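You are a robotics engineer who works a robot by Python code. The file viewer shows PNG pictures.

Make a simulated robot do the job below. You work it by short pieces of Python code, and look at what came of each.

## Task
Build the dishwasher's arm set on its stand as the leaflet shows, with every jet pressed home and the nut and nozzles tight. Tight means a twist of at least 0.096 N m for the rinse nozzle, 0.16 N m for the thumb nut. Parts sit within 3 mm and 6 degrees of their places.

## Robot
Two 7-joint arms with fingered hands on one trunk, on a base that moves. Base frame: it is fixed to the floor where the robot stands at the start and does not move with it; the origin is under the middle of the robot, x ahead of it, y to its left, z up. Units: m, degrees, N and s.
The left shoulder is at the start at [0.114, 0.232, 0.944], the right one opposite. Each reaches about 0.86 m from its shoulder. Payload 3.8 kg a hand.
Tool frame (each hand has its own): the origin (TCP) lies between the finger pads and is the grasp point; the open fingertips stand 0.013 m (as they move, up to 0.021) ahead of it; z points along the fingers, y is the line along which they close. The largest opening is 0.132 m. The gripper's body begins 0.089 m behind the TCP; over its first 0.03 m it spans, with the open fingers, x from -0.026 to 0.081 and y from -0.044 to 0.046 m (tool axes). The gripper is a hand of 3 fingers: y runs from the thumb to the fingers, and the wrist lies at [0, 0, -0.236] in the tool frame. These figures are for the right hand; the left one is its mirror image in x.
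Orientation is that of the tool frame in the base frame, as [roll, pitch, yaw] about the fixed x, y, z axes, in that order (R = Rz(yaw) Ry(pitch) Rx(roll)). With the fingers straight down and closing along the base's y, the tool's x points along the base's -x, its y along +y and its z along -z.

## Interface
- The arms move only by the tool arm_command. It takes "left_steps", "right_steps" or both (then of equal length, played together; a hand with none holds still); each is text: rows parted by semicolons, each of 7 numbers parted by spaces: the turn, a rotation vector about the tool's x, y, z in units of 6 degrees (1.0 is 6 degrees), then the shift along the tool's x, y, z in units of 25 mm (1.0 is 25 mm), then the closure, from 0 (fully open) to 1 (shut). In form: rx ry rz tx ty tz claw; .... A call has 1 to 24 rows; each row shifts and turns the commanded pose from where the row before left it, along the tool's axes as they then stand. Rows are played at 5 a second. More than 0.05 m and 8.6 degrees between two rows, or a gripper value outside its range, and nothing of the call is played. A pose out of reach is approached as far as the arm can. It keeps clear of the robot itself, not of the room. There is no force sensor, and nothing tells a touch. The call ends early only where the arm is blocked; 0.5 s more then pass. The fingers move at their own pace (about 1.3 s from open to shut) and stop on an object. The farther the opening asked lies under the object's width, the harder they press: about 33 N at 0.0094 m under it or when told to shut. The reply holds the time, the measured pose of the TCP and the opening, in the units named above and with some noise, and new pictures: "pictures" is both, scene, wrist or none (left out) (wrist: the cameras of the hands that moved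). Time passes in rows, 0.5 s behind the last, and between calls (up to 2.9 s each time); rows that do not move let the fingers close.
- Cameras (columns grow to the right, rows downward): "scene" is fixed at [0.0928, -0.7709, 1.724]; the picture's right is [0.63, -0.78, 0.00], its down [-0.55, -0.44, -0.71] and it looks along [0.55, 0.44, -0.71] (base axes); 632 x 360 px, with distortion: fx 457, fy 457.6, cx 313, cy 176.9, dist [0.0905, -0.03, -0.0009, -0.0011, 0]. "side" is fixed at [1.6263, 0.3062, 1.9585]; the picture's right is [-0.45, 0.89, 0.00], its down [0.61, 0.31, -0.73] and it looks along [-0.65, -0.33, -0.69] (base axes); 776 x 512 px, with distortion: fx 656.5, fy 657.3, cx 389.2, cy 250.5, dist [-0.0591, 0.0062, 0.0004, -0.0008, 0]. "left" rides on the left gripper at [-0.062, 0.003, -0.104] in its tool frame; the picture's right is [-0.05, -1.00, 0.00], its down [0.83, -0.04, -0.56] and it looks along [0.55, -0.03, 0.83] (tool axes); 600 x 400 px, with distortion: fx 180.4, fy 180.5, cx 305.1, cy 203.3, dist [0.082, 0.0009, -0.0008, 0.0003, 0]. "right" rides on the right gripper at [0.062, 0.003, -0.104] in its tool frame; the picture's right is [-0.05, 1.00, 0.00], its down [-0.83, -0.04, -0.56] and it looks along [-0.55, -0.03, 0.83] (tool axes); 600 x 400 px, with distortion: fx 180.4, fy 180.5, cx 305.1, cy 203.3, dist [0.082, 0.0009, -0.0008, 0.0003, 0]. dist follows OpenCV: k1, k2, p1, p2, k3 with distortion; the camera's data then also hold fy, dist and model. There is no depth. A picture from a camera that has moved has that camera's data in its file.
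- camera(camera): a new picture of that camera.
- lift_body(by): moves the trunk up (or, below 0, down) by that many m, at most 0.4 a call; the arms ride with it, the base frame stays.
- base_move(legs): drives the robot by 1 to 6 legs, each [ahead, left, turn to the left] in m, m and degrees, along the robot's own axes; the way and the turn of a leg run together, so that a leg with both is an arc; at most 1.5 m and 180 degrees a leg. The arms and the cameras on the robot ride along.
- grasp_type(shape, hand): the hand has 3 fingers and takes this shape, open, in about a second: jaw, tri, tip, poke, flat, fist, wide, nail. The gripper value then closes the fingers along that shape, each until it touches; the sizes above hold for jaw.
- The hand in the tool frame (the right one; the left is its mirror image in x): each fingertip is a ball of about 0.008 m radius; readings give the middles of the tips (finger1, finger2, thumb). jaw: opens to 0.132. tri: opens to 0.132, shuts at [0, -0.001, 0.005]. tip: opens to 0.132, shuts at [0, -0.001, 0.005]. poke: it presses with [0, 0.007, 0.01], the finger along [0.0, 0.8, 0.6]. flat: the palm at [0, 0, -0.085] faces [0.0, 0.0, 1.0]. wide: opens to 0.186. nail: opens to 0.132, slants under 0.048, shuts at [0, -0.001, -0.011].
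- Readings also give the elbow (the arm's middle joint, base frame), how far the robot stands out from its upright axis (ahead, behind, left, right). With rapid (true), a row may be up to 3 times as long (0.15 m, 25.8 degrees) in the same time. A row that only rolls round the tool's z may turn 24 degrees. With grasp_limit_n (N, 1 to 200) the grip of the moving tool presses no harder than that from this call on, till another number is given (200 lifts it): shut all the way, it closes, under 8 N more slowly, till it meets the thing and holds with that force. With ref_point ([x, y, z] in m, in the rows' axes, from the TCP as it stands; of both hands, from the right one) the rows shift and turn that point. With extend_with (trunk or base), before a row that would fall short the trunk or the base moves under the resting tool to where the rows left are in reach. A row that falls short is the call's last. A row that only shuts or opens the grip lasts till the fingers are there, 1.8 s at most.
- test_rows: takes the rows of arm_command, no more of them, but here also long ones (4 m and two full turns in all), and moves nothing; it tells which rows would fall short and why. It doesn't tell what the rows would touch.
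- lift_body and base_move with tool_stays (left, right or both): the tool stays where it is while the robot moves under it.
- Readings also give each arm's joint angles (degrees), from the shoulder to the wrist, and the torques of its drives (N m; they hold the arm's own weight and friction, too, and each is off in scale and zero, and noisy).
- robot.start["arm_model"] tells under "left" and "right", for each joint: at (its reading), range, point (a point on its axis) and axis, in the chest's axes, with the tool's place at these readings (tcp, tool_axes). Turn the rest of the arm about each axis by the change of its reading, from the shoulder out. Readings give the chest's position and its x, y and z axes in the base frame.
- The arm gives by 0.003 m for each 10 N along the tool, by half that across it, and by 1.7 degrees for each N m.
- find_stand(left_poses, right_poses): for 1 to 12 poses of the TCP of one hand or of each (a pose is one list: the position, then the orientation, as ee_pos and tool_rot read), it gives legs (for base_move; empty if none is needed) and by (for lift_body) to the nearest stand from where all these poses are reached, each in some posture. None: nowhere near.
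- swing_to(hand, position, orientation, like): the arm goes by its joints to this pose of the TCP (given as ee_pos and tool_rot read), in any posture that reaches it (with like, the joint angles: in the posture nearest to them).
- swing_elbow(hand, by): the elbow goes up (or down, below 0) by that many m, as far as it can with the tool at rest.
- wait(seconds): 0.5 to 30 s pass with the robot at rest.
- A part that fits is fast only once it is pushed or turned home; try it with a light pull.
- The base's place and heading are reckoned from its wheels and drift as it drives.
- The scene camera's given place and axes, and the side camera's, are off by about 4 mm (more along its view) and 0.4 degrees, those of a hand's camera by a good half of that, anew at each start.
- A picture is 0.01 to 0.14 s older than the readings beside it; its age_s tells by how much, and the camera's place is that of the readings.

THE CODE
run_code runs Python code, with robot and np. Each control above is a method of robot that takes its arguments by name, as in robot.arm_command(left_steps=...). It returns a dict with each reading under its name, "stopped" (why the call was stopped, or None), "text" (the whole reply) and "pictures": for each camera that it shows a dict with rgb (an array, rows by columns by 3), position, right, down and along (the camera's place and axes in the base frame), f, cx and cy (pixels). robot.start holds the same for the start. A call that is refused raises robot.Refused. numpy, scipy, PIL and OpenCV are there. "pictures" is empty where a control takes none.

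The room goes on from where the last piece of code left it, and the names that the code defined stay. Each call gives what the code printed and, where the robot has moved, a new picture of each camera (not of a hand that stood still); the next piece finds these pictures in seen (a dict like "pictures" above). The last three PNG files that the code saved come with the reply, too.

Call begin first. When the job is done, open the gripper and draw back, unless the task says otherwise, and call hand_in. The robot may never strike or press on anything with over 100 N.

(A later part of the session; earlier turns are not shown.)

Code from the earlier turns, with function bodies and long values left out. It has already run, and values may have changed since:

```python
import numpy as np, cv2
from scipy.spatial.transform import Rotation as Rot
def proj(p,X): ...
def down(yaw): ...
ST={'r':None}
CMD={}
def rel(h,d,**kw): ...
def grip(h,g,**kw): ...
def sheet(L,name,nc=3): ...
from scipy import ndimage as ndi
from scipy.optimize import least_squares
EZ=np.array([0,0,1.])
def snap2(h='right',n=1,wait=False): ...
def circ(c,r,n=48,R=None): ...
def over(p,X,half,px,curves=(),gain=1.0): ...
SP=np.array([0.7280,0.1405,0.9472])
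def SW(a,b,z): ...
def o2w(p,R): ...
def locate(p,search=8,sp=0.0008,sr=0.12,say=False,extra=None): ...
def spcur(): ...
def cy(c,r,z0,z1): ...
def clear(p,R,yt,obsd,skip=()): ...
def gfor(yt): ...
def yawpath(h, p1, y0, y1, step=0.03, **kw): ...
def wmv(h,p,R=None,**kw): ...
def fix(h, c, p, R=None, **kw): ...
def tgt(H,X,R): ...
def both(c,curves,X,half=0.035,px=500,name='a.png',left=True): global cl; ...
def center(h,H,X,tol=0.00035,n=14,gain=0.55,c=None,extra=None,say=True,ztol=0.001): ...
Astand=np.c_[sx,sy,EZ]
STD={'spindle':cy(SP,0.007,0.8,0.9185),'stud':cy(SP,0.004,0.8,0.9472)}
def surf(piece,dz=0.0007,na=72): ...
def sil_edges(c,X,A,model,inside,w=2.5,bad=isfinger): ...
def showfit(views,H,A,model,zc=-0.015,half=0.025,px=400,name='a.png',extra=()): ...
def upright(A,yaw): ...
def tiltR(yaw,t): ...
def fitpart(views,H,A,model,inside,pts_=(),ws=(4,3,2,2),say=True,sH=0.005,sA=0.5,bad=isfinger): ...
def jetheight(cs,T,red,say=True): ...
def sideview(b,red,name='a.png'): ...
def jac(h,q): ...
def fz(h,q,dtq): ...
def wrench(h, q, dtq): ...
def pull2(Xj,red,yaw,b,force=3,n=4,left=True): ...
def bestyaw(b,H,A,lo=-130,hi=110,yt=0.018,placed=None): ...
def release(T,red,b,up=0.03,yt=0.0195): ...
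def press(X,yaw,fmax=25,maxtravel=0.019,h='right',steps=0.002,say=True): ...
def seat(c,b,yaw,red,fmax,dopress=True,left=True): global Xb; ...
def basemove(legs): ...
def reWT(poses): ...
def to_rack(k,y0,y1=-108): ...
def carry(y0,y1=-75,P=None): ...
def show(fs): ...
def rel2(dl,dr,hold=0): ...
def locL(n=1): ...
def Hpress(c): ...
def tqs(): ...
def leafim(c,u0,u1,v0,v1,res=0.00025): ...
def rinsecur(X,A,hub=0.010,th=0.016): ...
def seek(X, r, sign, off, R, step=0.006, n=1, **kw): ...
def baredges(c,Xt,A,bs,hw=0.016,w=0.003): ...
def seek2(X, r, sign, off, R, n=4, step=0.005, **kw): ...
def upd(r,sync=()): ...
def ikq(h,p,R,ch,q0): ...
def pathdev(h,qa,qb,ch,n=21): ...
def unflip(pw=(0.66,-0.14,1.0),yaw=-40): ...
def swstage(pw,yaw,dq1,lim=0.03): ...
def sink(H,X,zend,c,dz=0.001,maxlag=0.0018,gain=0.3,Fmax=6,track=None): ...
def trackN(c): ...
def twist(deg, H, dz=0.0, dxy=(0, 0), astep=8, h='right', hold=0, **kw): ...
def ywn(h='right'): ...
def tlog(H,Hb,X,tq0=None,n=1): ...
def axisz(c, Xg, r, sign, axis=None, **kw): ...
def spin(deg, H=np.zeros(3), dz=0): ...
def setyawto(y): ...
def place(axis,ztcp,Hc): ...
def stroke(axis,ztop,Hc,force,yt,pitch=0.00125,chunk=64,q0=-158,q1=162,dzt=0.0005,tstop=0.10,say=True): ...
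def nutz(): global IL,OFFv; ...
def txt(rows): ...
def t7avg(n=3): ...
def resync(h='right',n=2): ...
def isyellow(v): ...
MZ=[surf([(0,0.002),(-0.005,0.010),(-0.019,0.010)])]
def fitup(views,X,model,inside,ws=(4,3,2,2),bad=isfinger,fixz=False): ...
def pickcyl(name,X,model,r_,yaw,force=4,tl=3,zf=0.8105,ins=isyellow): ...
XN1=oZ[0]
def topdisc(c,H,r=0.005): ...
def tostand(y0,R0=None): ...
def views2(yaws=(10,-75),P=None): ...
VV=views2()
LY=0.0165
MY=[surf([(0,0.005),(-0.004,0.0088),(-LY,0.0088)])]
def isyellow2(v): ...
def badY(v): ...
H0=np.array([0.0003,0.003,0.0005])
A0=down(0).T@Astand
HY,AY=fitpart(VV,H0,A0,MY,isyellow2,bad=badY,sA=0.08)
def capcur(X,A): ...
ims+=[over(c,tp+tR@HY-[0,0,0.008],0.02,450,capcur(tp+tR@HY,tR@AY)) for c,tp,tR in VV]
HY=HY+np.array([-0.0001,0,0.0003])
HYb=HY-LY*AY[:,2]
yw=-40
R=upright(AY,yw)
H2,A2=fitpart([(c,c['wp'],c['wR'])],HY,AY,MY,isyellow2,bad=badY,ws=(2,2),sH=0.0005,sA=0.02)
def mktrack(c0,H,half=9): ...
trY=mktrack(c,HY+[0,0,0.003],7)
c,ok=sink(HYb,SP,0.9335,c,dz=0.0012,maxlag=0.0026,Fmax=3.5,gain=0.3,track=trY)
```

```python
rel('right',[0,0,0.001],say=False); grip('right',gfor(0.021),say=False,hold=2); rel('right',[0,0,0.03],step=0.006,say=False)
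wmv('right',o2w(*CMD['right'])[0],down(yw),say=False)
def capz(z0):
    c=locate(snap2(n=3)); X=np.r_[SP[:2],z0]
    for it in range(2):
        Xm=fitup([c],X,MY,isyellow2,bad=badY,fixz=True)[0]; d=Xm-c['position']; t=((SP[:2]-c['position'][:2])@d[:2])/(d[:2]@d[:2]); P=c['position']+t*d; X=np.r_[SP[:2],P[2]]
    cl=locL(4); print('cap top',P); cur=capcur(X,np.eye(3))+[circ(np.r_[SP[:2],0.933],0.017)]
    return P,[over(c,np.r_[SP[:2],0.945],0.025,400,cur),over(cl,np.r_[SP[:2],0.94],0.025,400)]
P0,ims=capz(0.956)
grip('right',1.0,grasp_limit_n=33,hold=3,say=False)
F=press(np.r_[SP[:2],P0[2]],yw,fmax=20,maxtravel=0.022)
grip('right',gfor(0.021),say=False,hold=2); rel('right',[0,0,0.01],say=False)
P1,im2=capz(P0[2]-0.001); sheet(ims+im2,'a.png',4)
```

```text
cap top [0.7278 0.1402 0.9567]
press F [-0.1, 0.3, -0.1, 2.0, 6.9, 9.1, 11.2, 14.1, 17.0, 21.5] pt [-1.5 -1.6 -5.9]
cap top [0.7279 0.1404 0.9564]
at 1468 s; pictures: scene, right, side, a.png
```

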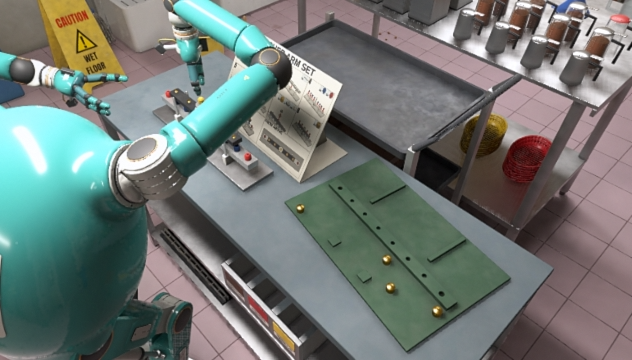

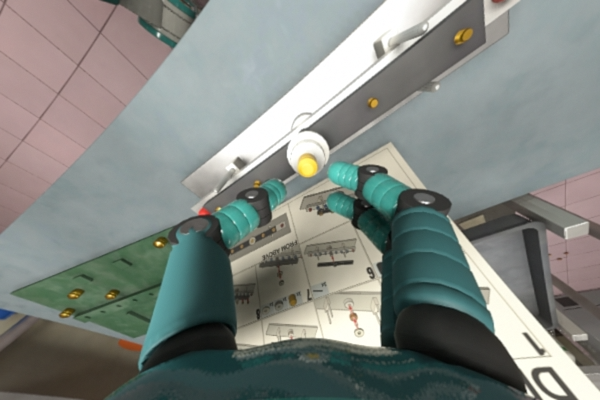

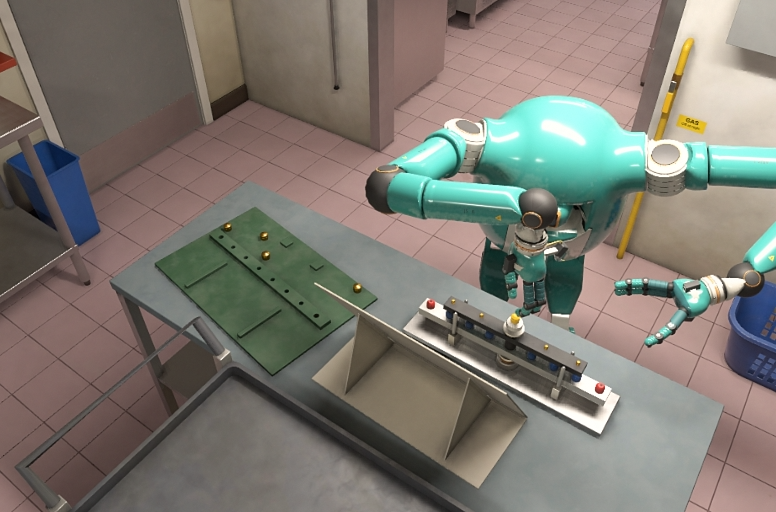

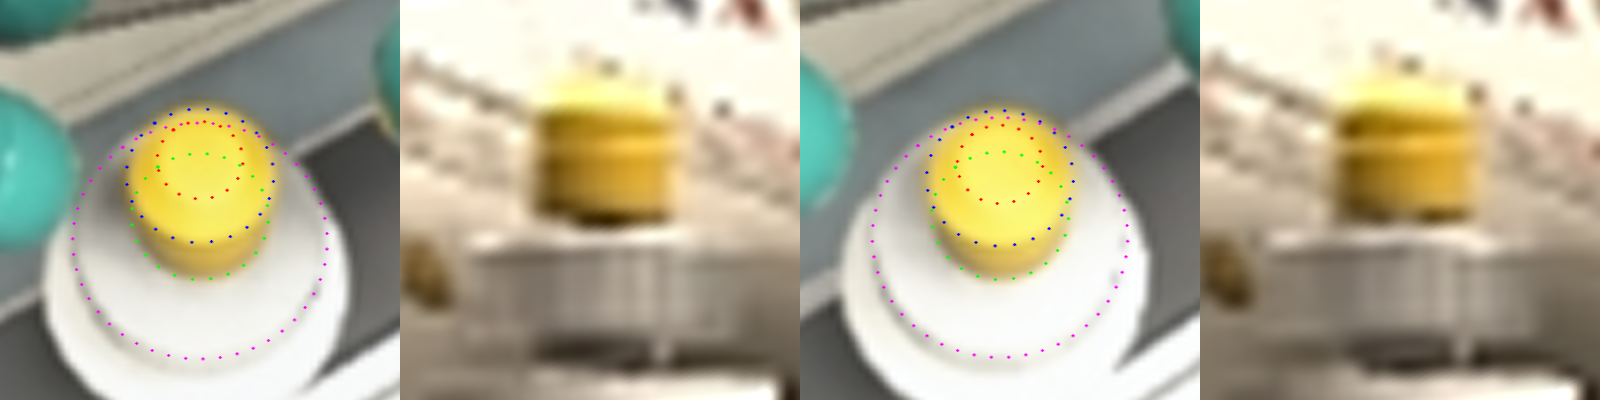

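```python
def pullcyl(Xt,yaw,yt,down_=0.0085,force=3,n=3,r_=0.009,side=None):
    R=down(yaw); grip('right',gfor(yt),say=False); Hc=np.array([0,0.003 if r_<0.0095 else 0.0025,0.0048]); Xc=Xt-[0,0,down_]
    wmv('right',tgt(Hc,Xc+[0,0,0.014],R),R,step=0.008,say=False)
    c=center('right',Hc,Xc,tol=0.0006,n=4,ztol=0.0008)
    grip('right',1.0,grasp_limit_n=force,hold=8,say=False); c=locate(snap2()); tq0=np.array(c['tq']); tr=mktrack(c,c['wR'].T@(Xt-[0,0,0.003]-c['wp']),6); ims=[]; im2=[]
    for i in range(n+1):
        c=locate(snap2()); F=wrench('right',c['q'],np.array(c['tq'])-tq0)
        print('hand',((c['wp']+c['wR']@Hc-Xc)*1000).round(1),'F',F.round(1),'shift in picture',tr(c),ST['r']['right_opening'])
        ims.append(over(c,Xt-[0,0,0.01],0.025,300,[circ(Xt,0.005,10)])); im2.append(over(locL(2),Xt-[0,0,0.012],0.025,300))
        if i<n: rel('right',np.r_[-F[:2]/6700*0.8,0.0015],step=0.002,say=False)
    sheet(ims+im2,'a.png',n+1)
XC=np.r_[SP[:2],0.9564]
pullcyl(XC,yw,0.021,down_=0.0095)
```

```text
center [1.3, 0.86, 0.15, 0.31] err [ 0.3  -0.07 -0.37] n 79 res 0.07
hand [-0.2 -0.   0.2] F [0. 0. 0.] shift in picture (0.0, 0.0, 0.99) 0.0094
hand [-0.2 -0.1  0.6] F [-0.1 -0.4  2. ] shift in picture (-0.2, -0.4, 0.99) 0.0092
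hand [-0.2 -0.1  1.8] F [ 0.1 -0.   3.9] shift in picture (-0.4, -1.4, 0.95) 0.0091
hand [ 0.1 -0.   3.9] F [-0.   0.1  3.7] shift in picture (-0.4, -2.8, 0.93) 0.0089
at 1476 s; pictures: scene, right, side, a.png
```

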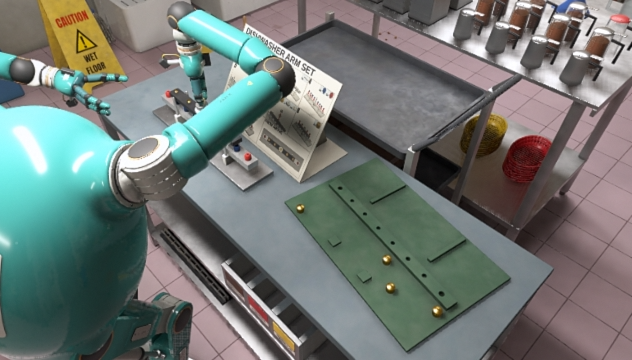

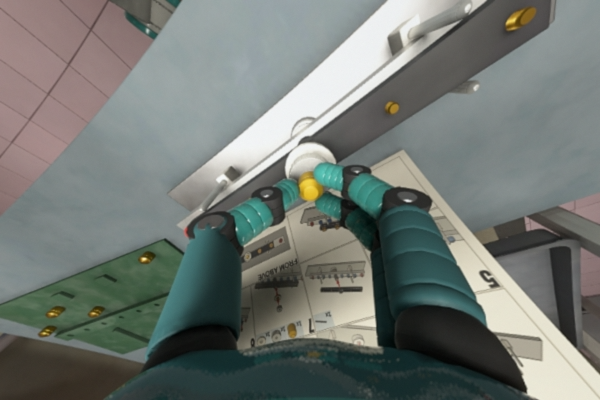

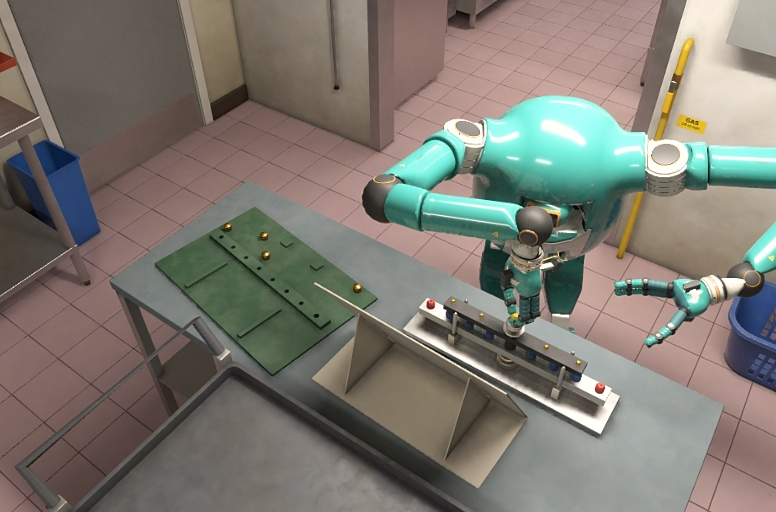

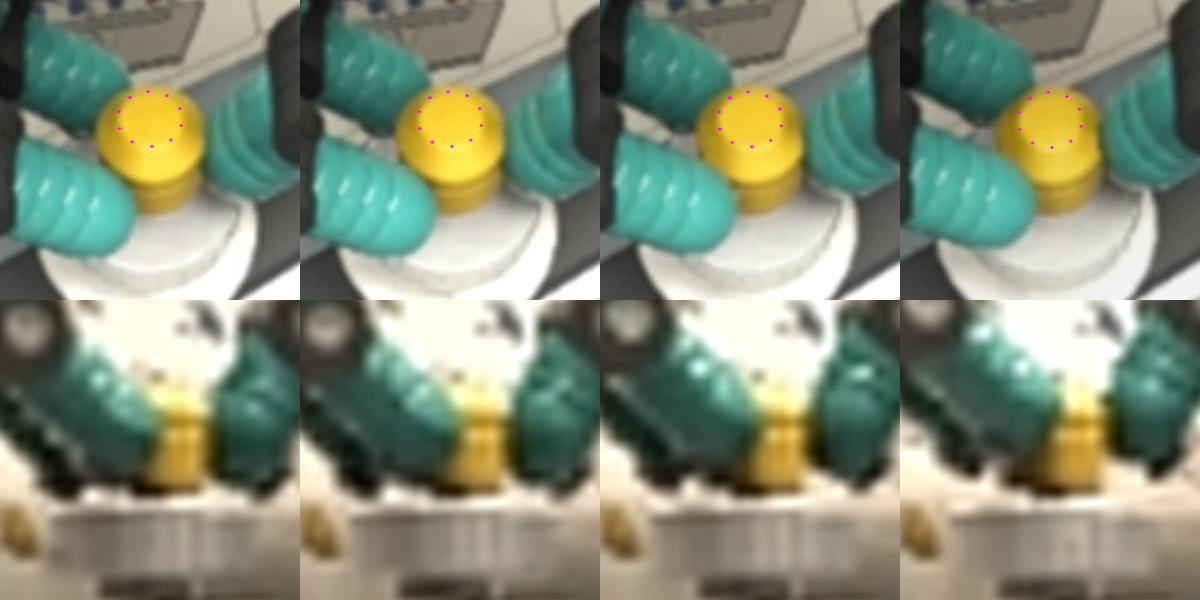

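```python
grip('right',gfor(0.021),say=False,hold=2)
spin(-70); Hc3=np.array([0,0.003,0.0048])
c=center('right',Hc3,XC-[0,0,0.0088],tol=0.0005,n=4,ztol=0.0008)
fr=[twist(6,Hc3)['right_joint torques'][6] for i in range(4)]; print('free',fr)
grip('right',1.0,grasp_limit_n=3,hold=8,say=False)
tt=[]
for i in range(10):
    r=twist(8,Hc3); tt.append(r['right_joint torques'][6])
print('gripped',tt,np.array(r['right_fingertips']).ravel())
grip('right',gfor(0.021),say=False,hold=2); rel('right',[0,0,0.03],step=0.006,say=False); spin(ywn()-yw)
P2,ims=capz(0.956); sheet(ims,'a.png',2)
```

```text
center [3.24, 0.36] err [ 0.28 -0.22 -0.35] n 90 res 0.06
free [0.11, 0.11, 0.02, 0.09]
gripped [0.06, 0.15, 0.15, 0.15, 0.14, 0.16, 0.15, 0.16, 0.16, 0.16] [ 0.0118  0.0132  0.0048 -0.0116  0.0139  0.0056 -0.0001 -0.0122  0.0051]
cap top [0.7278 0.1403 0.9562]
at 1494 s; pictures: scene, right, side, a.png
```

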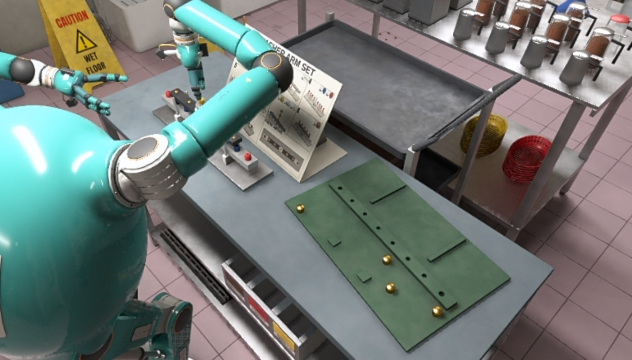

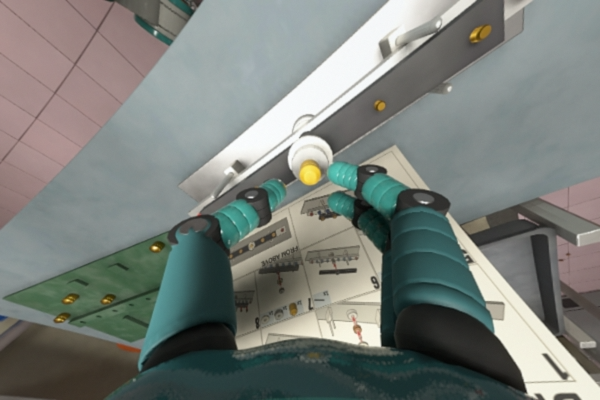

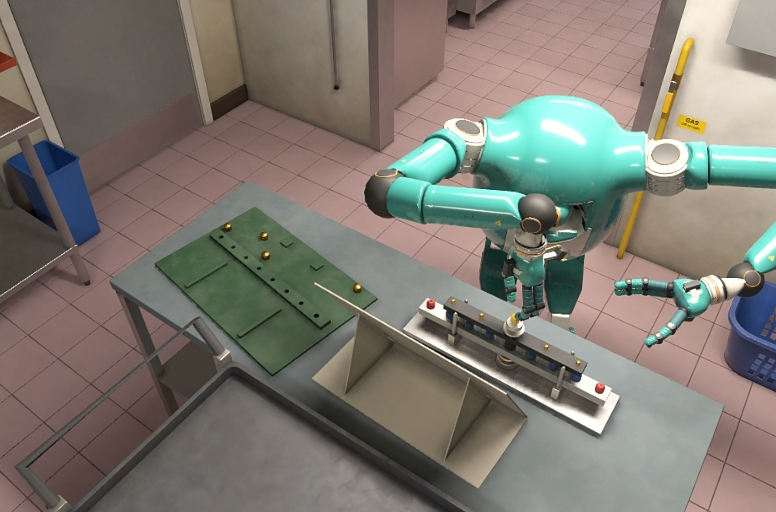

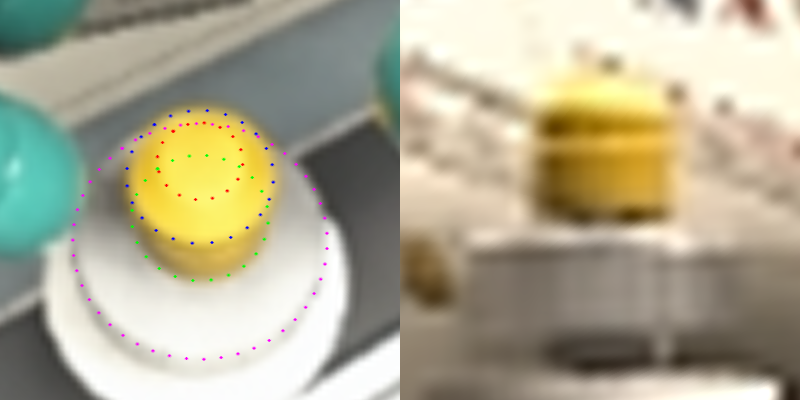

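```python
spin(-70); c=center('right',Hc3,XC-[0,0,0.0088],tol=0.0005,n=5,ztol=0.0008)
# wind back about the cap's axis, fingers open
twist(-158-ST['r']['right_joint angles'][6],Hc3)
grip('right',1.0,grasp_limit_n=5,hold=6,say=False); tt=[]
for i in range(10):
    r=twist(32,Hc3); tt.append(r['right_joint torques'][6])
    if tt[-1]>0.26: break
print('gripped',tt,np.array(r['right_fingertips']).ravel())
grip('right',gfor(0.021),say=False,hold=2); rel('right',[0,0,0.03],step=0.006,say=False); spin(45-ST['r']['right_joint angles'][6])
P3,im2=capz(0.956); sheet(ims+im2,'a.png',4)
```

```text
center [4.44, 0.51, 0.61, 0.58, 0.75, 0.45] err [ 0.32  0.32 -0.29] n 89 res 0.08
gripped [0.08, 0.19, 0.21, 0.19, 0.19, 0.18, 0.21, 0.16, 0.16, 0.17] [ 0.0117  0.0092  0.0046 -0.0115  0.0131  0.0066  0.     -0.0129  0.0025]
cap top [0.728  0.1405 0.9562]
at 1521 s; pictures: scene, right, side, a.png
```

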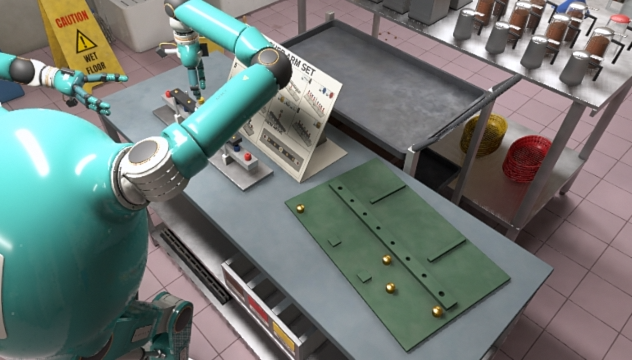

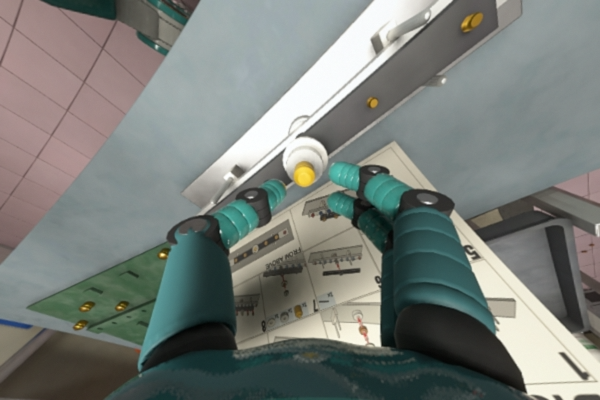

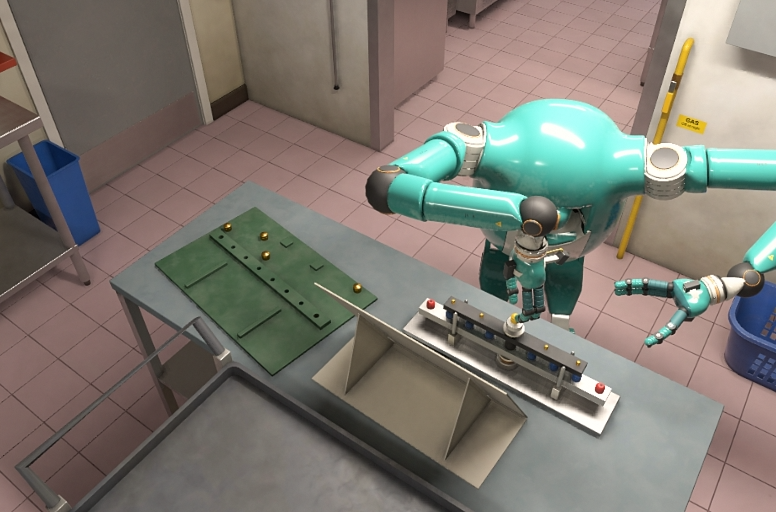

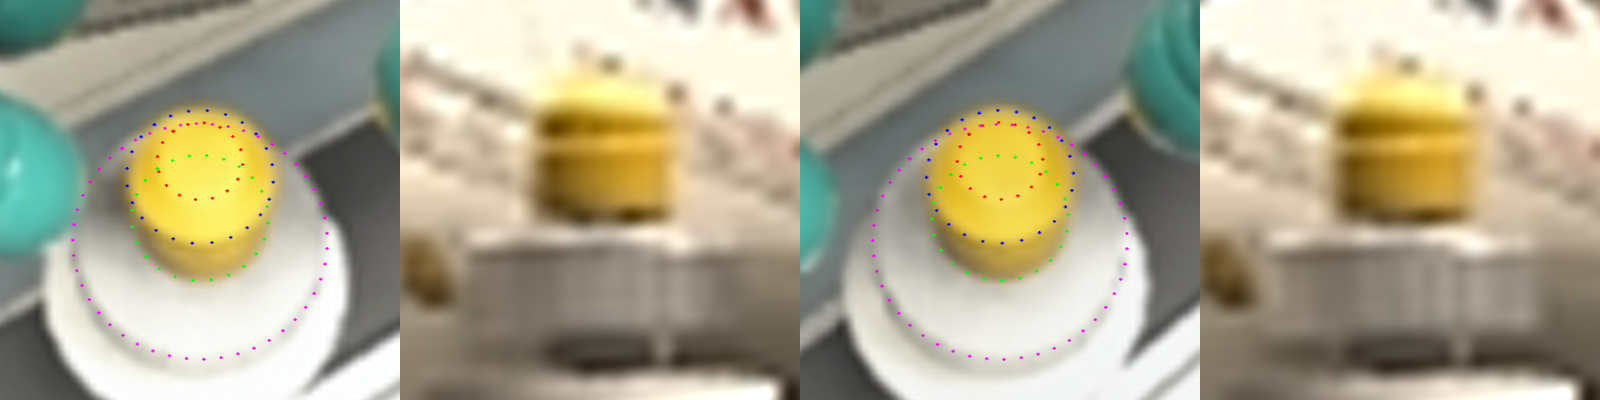

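```python
STD['cap']=cy(SP,0.009,0.933,0.9565); resync()
BS=(-0.145,-0.075,0.075,0.145)
for b in BS[1:]:
    obs_={k:v for k,v in STD.items() if k not in('S%g'%b,'rinse')}
    for yt,dz in((0.0155,0),(0.0215,0),(0.0215,0.006)):
        cl_=[clear(tgt(np.array([0,0.0023,0]),np.r_[SW(0,b,0)[:2],0.9163+dz],down(y)),down(y),yt,obs_) for y in range(-180,180,5)]; print(b,yt,dz,min(cl_))
VS=[]
for b,y in((0.11,-60),(0.11,10),(0.11,50),(-0.11,50),(-0.11,-10),(-0.11,-70)):
    if b<0 and y==50: wmv('right',SW(-0.01,0,0)*[1,1,0]+[0,0,1.0],down(y),say=False); wmv('right',np.r_[SW(0,b,0)[:2],1.0],down(y),say=False)
    if b>0 and y==-60: wmv('right',np.r_[SW(0,b,0)[:2],1.0],down(y),say=False)
    wmv('right',np.r_[SW(0,b,0)[:2],0.965],down(y),g=gfor(0.03),say=False); c=locate(snap2(n=3),say=True); VS.append(c)
MS=[surf([(0,0.0032),(-0.001,0.004),(-0.008,0.004)])]
def isbrass(v): return v[0]>1.3*v[2]+12 and v[0]>=v[1]
ST_={}; ims=[]
for b in BS:
    vs=VS[:3] if b>0 else VS[3:]; o=fitup(vs,np.r_[SW(0,b,0)[:2],0.9075],MS,isbrass,ws=(3,2,2),bad=lambda v:v[1]>1.2*v[0]+3); ST_[b]=o[0]; print(b,o,((o[0]-SP)@Astand*1000).round(1))
    ims+=showfit([(c,np.zeros(3),np.eye(3)) for c in vs],o[0],np.eye(3),MS,zc=-0.004,half=0.012,px=260,name=None)
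sheet(ims,'a.png',6)
```

```text
resync [ 3.2 -1.  -2.2]
-0.075 0.0155 0 (np.float64(0.007345715542187116), 'cap')
-0.075 0.0215 0 (np.float64(0.004496461337246871), 'cap')
-0.075 0.0215 0.006 (np.float64(0.0072237212069411385), 'cap')
0.075 0.0155 0 (np.float64(0.007345715542187116), 'cap')
0.075 0.0215 0 (np.float64(0.0044964613372468955), 'cap')
0.075 0.0215 0.006 (np.float64(0.007223721206941159), 'cap')
0.145 0.0155 0 (np.float64(0.003678232965302324), 'pin-11')
0.145 0.0215 0 (np.float64(0.0002666488160244611), 'pin11')
0.145 0.0215 0.006 (np.float64(0.006069025646699176), 'pin11')
loc right n 112 res 0.09 dev mm [ 0.4 -0.  -0.2] deg [-0.01 -0.11  0.13] tcp [0.7437 0.2492 0.9658]
loc right n 70 res 0.07 dev mm [-0.3  0.5  0.3] deg [-0.05 -0.02 -0.02] tcp [0.7419 0.2504 0.9655]
loc right n 51 res 0.08 dev mm [ 0.1 -0.6  0.1] deg [-0.02 -0.08  0.  ] tcp [0.7421 0.2492 0.9667]
loc right n 113 res 0.07 dev mm [-0.8 -0.6  0. ] deg [-0.01 -0.03 -0.01] tcp [0.7103 0.0314 0.9667]
loc right n 73 res 0.06 dev mm [ 0.4 -0.3  0.5] deg [ 0.01 -0.1  -0.01] tcp [0.7115 0.0313 0.9671]
loc right n 77 res 0.07 dev mm [-0.2 -0.6 -0.5] deg [ 0.   -0.09  0.14] tcp [0.7118 0.0311 0.9657]
-0.145 (array([ 0.7077, -0.0032,  0.9082]), 101, np.float64(0.27641211492954865), np.float64(-0.41026519092013797)) [  -0.2 -145.1  -39. ]
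-0.075 (array([0.7172, 0.0663, 0.9079]), 101, np.float64(0.23987194024817), np.float64(-0.4775710773179988)) [ -0.4 -75.  -39.3]
0.075 (array([0.7372, 0.2153, 0.9085]), 99, np.float64(0.2655292801724347), np.float64(-0.5100465127926394)) [ -1.3  75.3 -38.7]
0.145 (array([0.747 , 0.2848, 0.9082]), 84, np.float64(0.27638058950268113), np.float64(-0.6111675186951451)) [ -1.2 145.5 -39. ]
at 1535 s; pictures: scene, right, side, a.png
```

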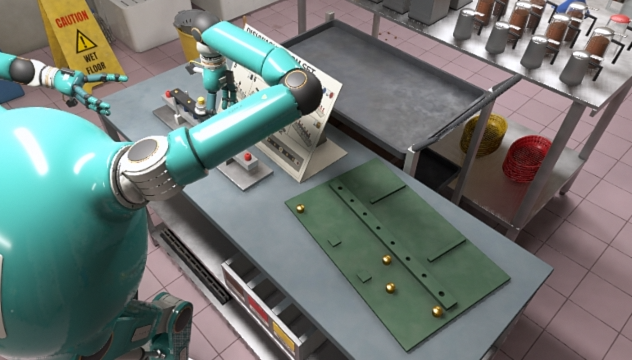

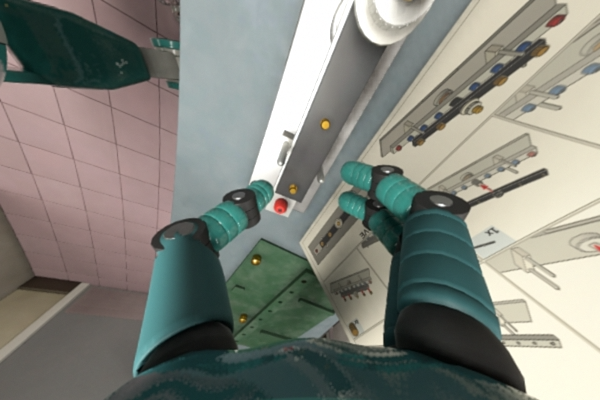

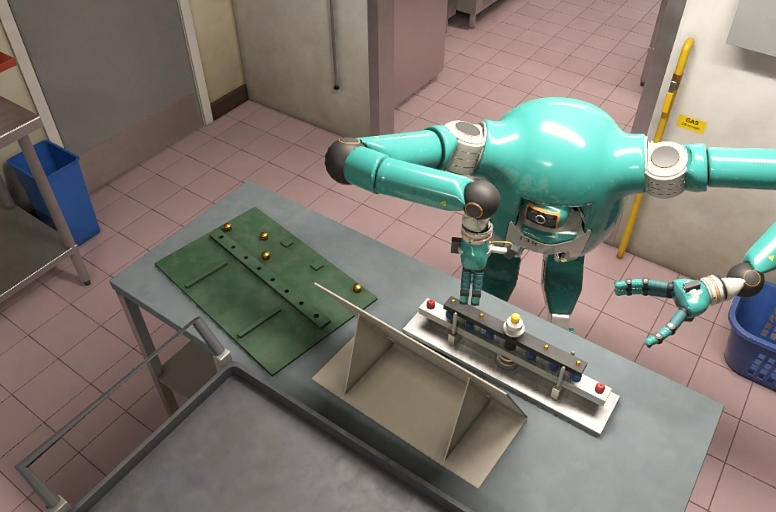

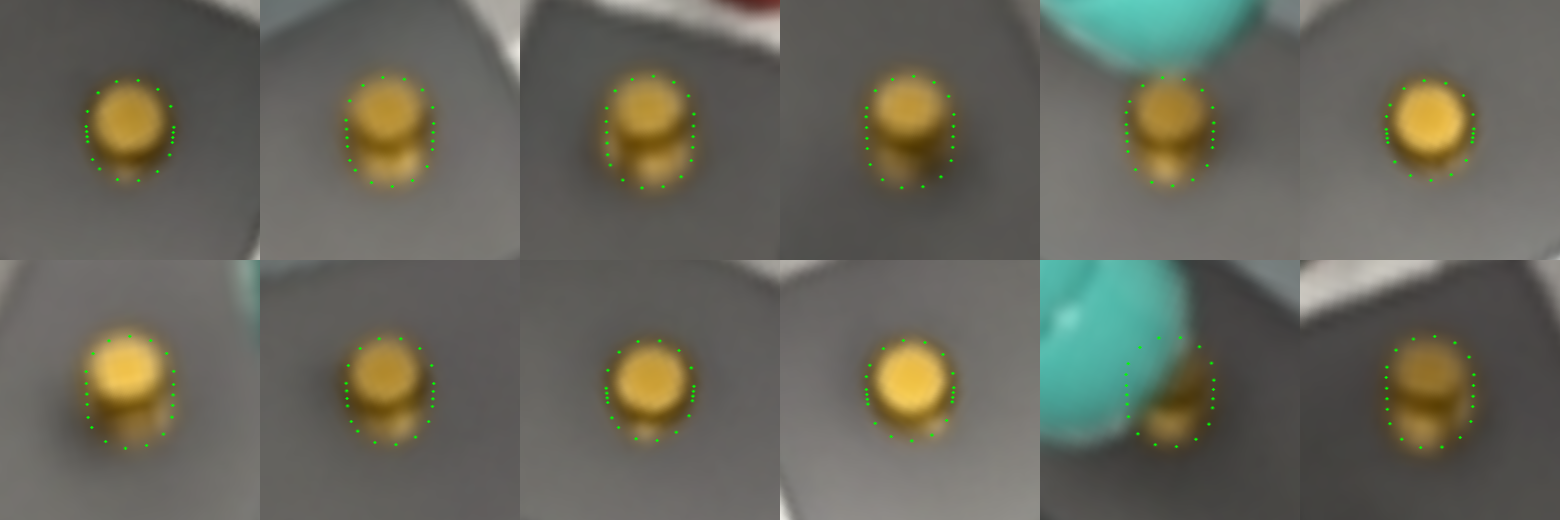

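```python
wmv('right',[0.69,0.0,0.99],say=False); yawpath('right',[0.69,-0.22,0.94],ywn(),30,say=False)
def isnoz(v): return v[0]>1.35*v[2]+6 and v[0]>0.92*v[1]
HZ,AZ,c=pickcyl('n1',XN1,MZ,0.010,30,zf=0.8103,ins=isnoz)
```

```text
lm 15 edges 71 seen off [-0.  -0.2] e [  2.7  -1.6 -24.5] vs cmd 0.5
lm 12 edges 61 seen off [-0.1  0.1] e [ -0.7   0.1 -12.6] vs cmd 1.0
lm 11 edges 45 seen off [ 0. -0.] e [-0.7  1.  -5.7] vs cmd 0.7
lm 9 edges 48 seen off [0.1 0.3] e [ 0.6  0.3 -0.1] vs cmd 0.8
tips [ 0.0139  0.0042  0.0144  0.0059 -0.0138  0.004 ] 0.0128 H [-0.4  4.1 -1.6] was [-0.6  1.8 -1.8]
fit H [-0.83  4.71 -1.76] axis [-0.053  0.147 -0.988] lean 9.0 n [43] med 0.16 dil [-0.38] left du [0. 0.]
tips [ 0.0139  0.0042  0.0144  0.0059 -0.0138  0.004 ] 0.0128
at 1548 s; pictures: scene, right, side, a.png
```

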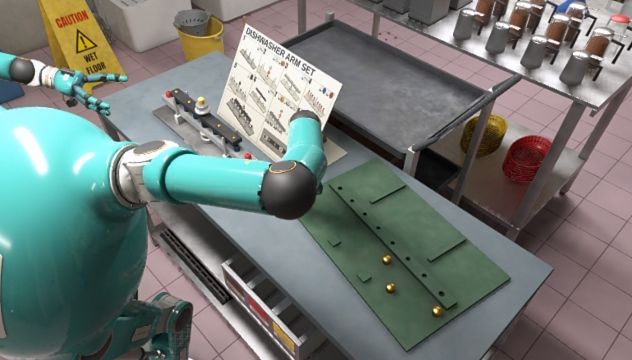

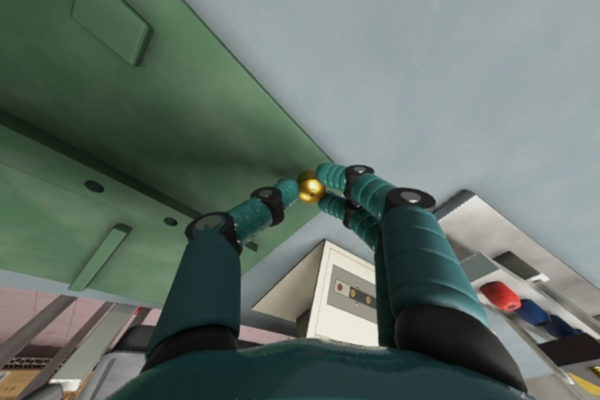

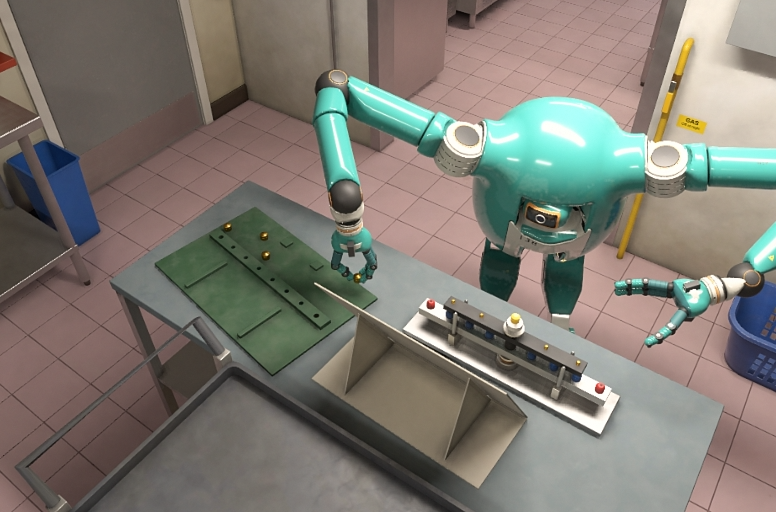

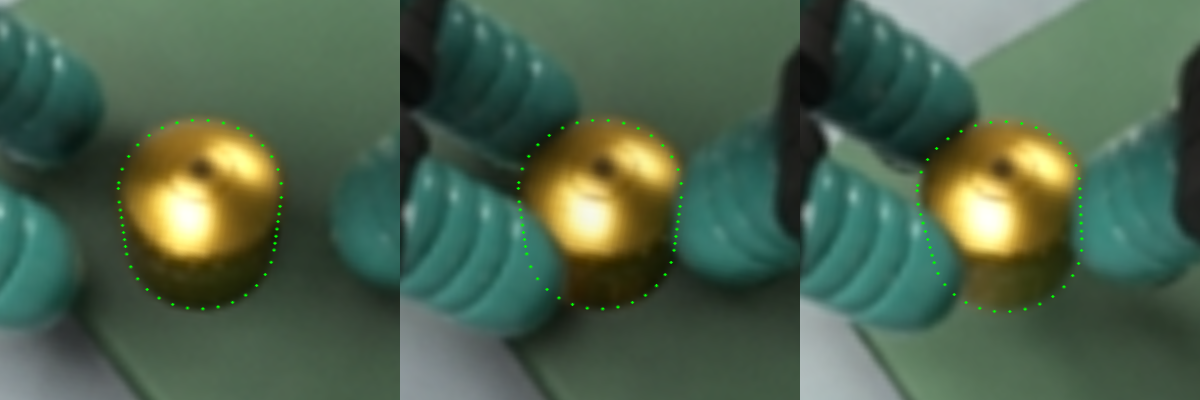

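```python
tostand(30); VV=views2()
H0=np.array([-0.0002,0.0038,-0.0015]); A0=tiltR(0,3).T@Astand
LZ=0.019
def nozdot(c,X,A,w=2.5):
    uv=proj(c,X); s=6; x,y=int(round(uv[0])),int(round(uv[1])); p=c['rgb'][y-6:y+7,x-6:x+7].astype(np.float32); p=cv2.resize(p,None,fx=s,fy=s,interpolation=cv2.INTER_CUBIC)
    f=np.log(np.clip(p[...,0]-p[...,2],0,None)+25); d=ndi.gaussian_filter(f,0.9*s)-ndi.gaussian_filter(f,2.2*s)
    yy,xx=np.mgrid[:d.shape[0],:d.shape[1]]; U=x-6+(xx+0.5)/s-0.5; V=y-6+(yy+0.5)/s-0.5; d[np.hypot(U-uv[0],V-uv[1])>w]=9; j=np.unravel_index(d.argmin(),d.shape)
    return np.array([U[j],V[j]]) if d[j]<-0.03 else None
def nozcur(X,A): return [(circ(X,0.0015,8,A),(255,0,0)),(circ(X-0.005*A[:,2],0.01,24,A),(0,0,255)),(circ(X-LZ*A[:,2],0.01,24,A),(0,255,0))]
def badZ(v): return (v[1]>1.2*v[0]+3 and v[2]>1.15*v[0]+3 and v[1]>v[2]-14) or max(v)<40
def fitnoz(VV,H0,A0,sH=0.002,sA=0.08):
    pt=[(i,np.zeros(3),nozdot(v[0],v[1]+v[2]@H0,None,3.5)) for i,v in enumerate(VV) if v[0]['h']=='right']; pt=[q for q in pt if q[2] is not None]
    H,A=fitpart(VV,H0,A0,MZ,isnoz,pt,bad=badZ,sH=sH,sA=sA); print('dot res',[(proj(VV[i][0],VV[i][1]+VV[i][2]@H)-uv).round(2) for i,_,uv in pt])
    return H,A
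HZ,AZ=fitnoz(VV,H0,A0)
sheet([over(c,tp+tR@HZ-[0,0,0.009],0.02,450,nozcur(tp+tR@HZ,tR@AZ)) for c,tp,tR in VV],'a.png',4)
```

```text
fit H [ 1.44  3.44 -4.38] axis [ 0.03   0.05  -0.998] lean 3.3 n [66, 11, 74, 12] med 0.18 dil [-0.45 -0.06 -0.43 -0.31] left du [ 0.34 -0.  ]
dot res [array([-0.25,  0.01]), array([2.75, 1.35])]
at 1560 s; pictures: scene, right, side, a.png
```

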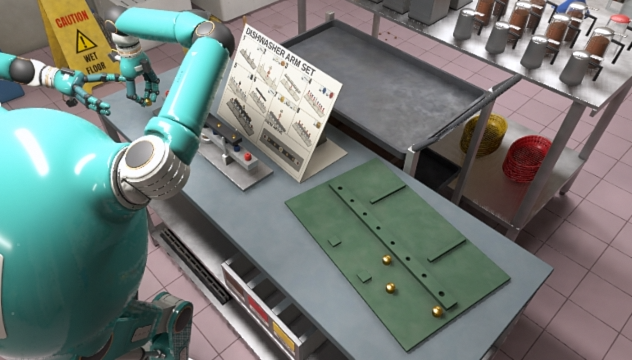

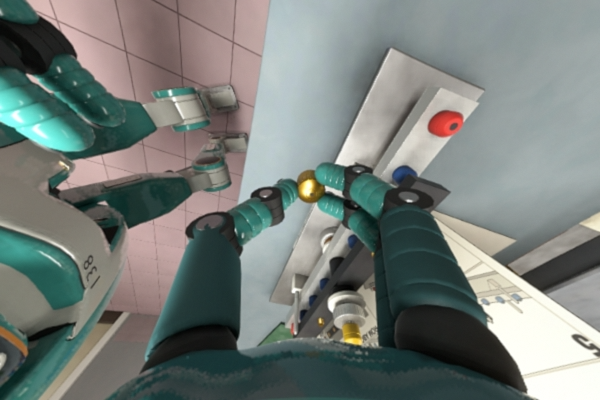

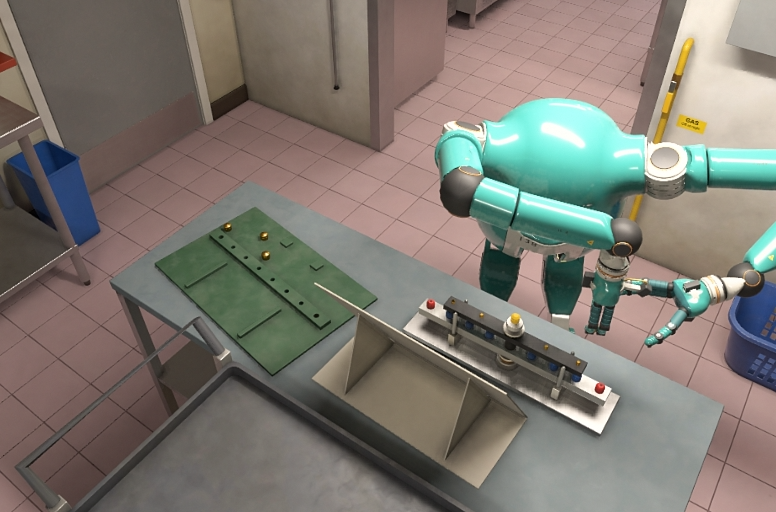

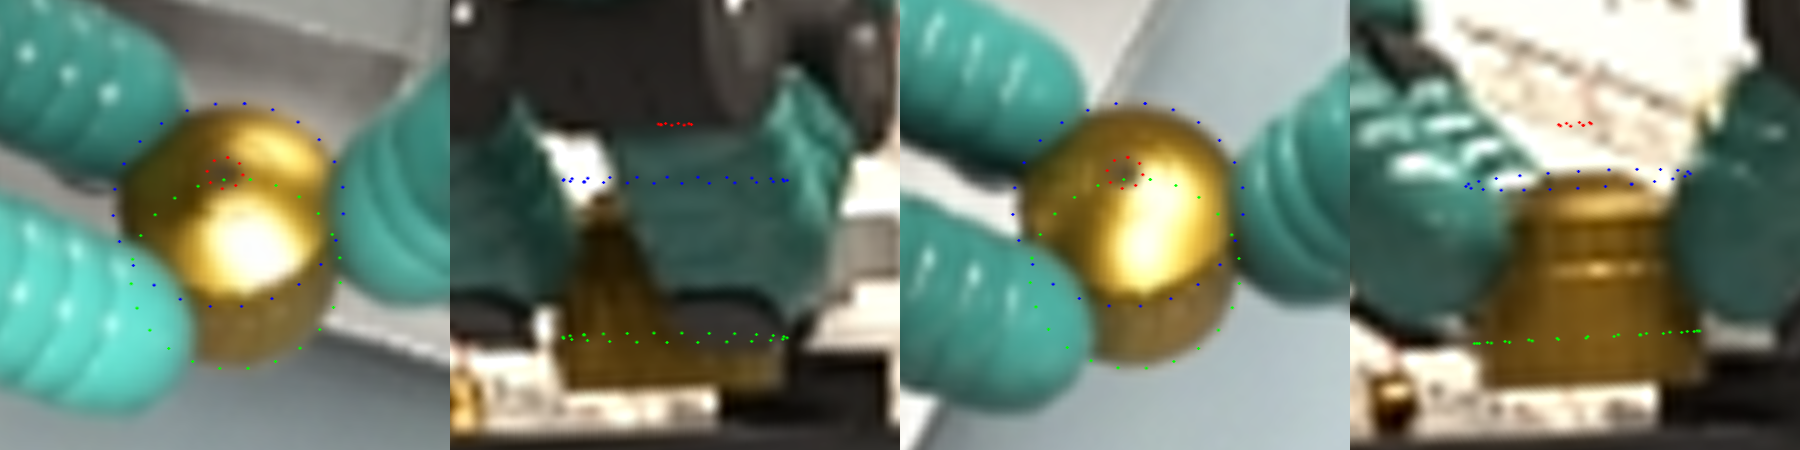

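```python
MZ=[surf([(0,0.002),(-0.001,0.0052),(-0.0025,0.0078),(-0.0043,0.0098),(-LZ,0.0098)])]
def nozcur(X,A): return [(circ(X,0.0015,8,A),(255,0,0)),(circ(X-0.0043*A[:,2],0.0098,24,A),(0,0,255)),(circ(X-LZ*A[:,2],0.0098,24,A),(0,255,0))]
def fitnoz(VV,H0,A0,sz=0.0005,sA=0.06,sxy=0.002,dzl=-0.002,say=True,sx0=0.0004):
    H=np.array(H0,float); A=A0.copy(); dl=np.array([0,0,dzl]); rt=None; nv=len(VV)
    for v in VV:
        if v[0]['h']=='left': d=v[1]-v[0]['position']; rt=np.cross(d,EZ); rt/=np.linalg.norm(rt)
    if rt is None: rt=np.zeros(3)
    for w in(4,3,2,2):
        E=[sil_edges(c,tp+tR@H+(dl if c['h']=='left' else 0),tR@A,MZ,isnoz,w,badZ) for c,tp,tR in VV]
        E=[(np.array([e[0] for e in L]).reshape(-1,3),np.array([e[1] for e in L]).reshape(-1,2),np.array([e[2] for e in L]).reshape(-1,2)) for L in E]
        def f(x):
            An=A@Rot.from_rotvec([x[3],x[4],0]).as_matrix(); Hn=H+x[:3]; r_=[]; dn=dl+x[5]*rt+x[6]*EZ
            for i,((c,tp,tR),(M,U,N)) in enumerate(zip(VV,E)):
                if len(M): r_.append((((proj(c,tp+(dn if c['h']=='left' else 0)+(Hn+M@An.T)@tR.T)-U)*N).sum(1)+x[7+i]*1000)/0.3)
            xg=Hn[0]+An[0,2]/An[2,2]*(0.005-Hn[2])
            return np.concatenate(r_+[np.repeat([(Hn[2]-H0[2])/sz,xg/sx0],4),(Hn-H0)[:2]/sxy,Rot.from_matrix(A0.T@An).as_rotvec()/sA,[dn@rt/0.0005,(dn[2]-dzl)/0.002],x[7:]/0.0003])
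        s_=least_squares(f,np.zeros(7+nv),x_scale=1e-3,loss='soft_l1'); x=s_.x; H=H+x[:3]; A=A@Rot.from_rotvec([x[3],x[4],0]).as_matrix(); dl=dl+x[5]*rt+x[6]*EZ
    if say: print('fit H',(H*1000).round(2),'axis',A[:,2].round(3),'bottom',((H-LZ*A[:,2])*1000).round(2),'n',[len(e[0]) for e in E],'med %.2f'%(np.median(np.abs(s_.fun))*0.3),'dil',(x[7:]*1000).round(2),'left shift',(dl*1000).round(1))
    return H,A,dl
def shownoz(VV,H,A,dl,name='a.png',px=450):
    ims=[]
    for c,tp,tR in VV:
        X=tp+tR@H+(dl if c['h']=='left' else 0); ims.append(over(c,X-[0,0,0.009],0.02,px,nozcur(X,tR@A)))
    if name: sheet(ims,name,4)
    return ims
HZ,AZ,dl=fitnoz(VV,np.array([0,0.0036,-0.0016]),down(0).T@Astand); shownoz(VV,HZ,AZ,dl);
```

```text
fit H [-0.52  3.98 -2.42] axis [-0.059  0.082 -0.995] bottom [ 0.6   2.42 16.48] n [77, 35, 78, 59] med 0.24 dil [-0.46 -0.03 -0.39 -0.24] left shift [-0.1 -0.1 -2.1]
at 1560 s; pictures: a.png
```

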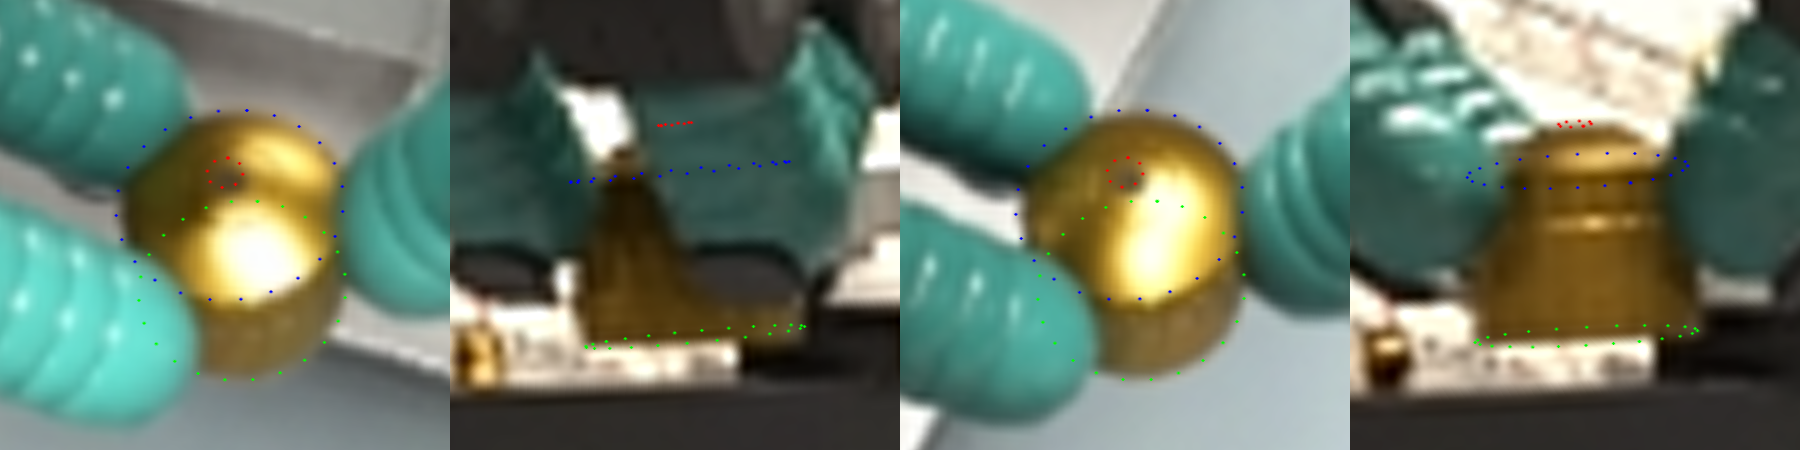

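```python
def badZ(v): return (v[1]>1.2*v[0]+3 and v[2]>1.15*v[0]+3 and v[1]>v[2]-14)
def isnoz(v): return v[0]>1.35*v[2]+10 and v[0]>0.92*v[1]
def fitnoz(VV,H0,A0,sz=0.0005,sA=0.06,sxy=0.002,dzl=-0.002,say=True,sx0=0.0004,sR=0.9,sL=0.22):
    H=np.array(H0,float); A=A0.copy(); dl=np.array([0,0,dzl]); rt=np.zeros(3); nv=len(VV)
    for v in VV:
        if v[0]['h']=='left': d=v[1]-v[0]['position']; rt=np.cross(d,EZ); rt/=np.linalg.norm(rt)
    for w in(4,3,2,2):
        E=[sil_edges(c,tp+tR@H+(dl if c['h']=='left' else 0),tR@A,MZ,isnoz,w,badZ) for c,tp,tR in VV]
        E=[(np.array([e[0] for e in L]).reshape(-1,3),np.array([e[1] for e in L]).reshape(-1,2),np.array([e[2] for e in L]).reshape(-1,2)) for L in E]
        def f(x):
            An=A@Rot.from_rotvec([x[3],x[4],0]).as_matrix(); Hn=H+x[:3]; r_=[]; dn=dl+x[5]*rt+x[6]*EZ
            for i,((c,tp,tR),(M,U,N)) in enumerate(zip(VV,E)):
                if len(M):
                    L=c['h']=='left'; e=((proj(c,tp+(dn if L else 0)+(Hn+M@An.T)@tR.T)-U)*N).sum(1)+x[7+i]*1000
                    r_.append(e/(np.where(M[:,2]<-0.008,sL,0.8) if L else sR))
            xg=Hn[0]+An[0,2]/An[2,2]*(0.005-Hn[2])
            return np.concatenate(r_+[np.repeat([(Hn[2]-H0[2])/sz,xg/sx0],2),(Hn-H0)[:2]/sxy,Rot.from_matrix(A0.T@An).as_rotvec()/sA,[dn@rt/0.0005,(dn[2]-dzl)/0.002],x[7:]/0.0003])
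        s_=least_squares(f,np.zeros(7+nv),x_scale=1e-3,loss='cauchy' if w<3 else 'soft_l1'); x=s_.x; H=H+x[:3]; A=A@Rot.from_rotvec([x[3],x[4],0]).as_matrix(); dl=dl+x[5]*rt+x[6]*EZ
    if say: print('fit H',(H*1000).round(2),'axis',A[:,2].round(3),'bottom',((H-LZ*A[:,2])*1000).round(2),'n',[len(e[0]) for e in E],'dil',(x[7:]*1000).round(2),'left shift',(dl*1000).round(1))
    return H,A,dl
HZ,AZ,dl=fitnoz(VV,np.array([0,0.0036,-0.0016]),down(0).T@Astand); shownoz(VV,HZ,AZ,dl);
```

```text
fit H [ 0.17  3.4  -1.98] axis [ 0.011  0.032 -0.999] bottom [-0.02  2.8  17.01] n [76, 40, 76, 59] dil [-0.17  0.19 -0.09  0.19] left shift [-0.4 -0.3 -1.8]
at 1560 s; pictures: a.png
```

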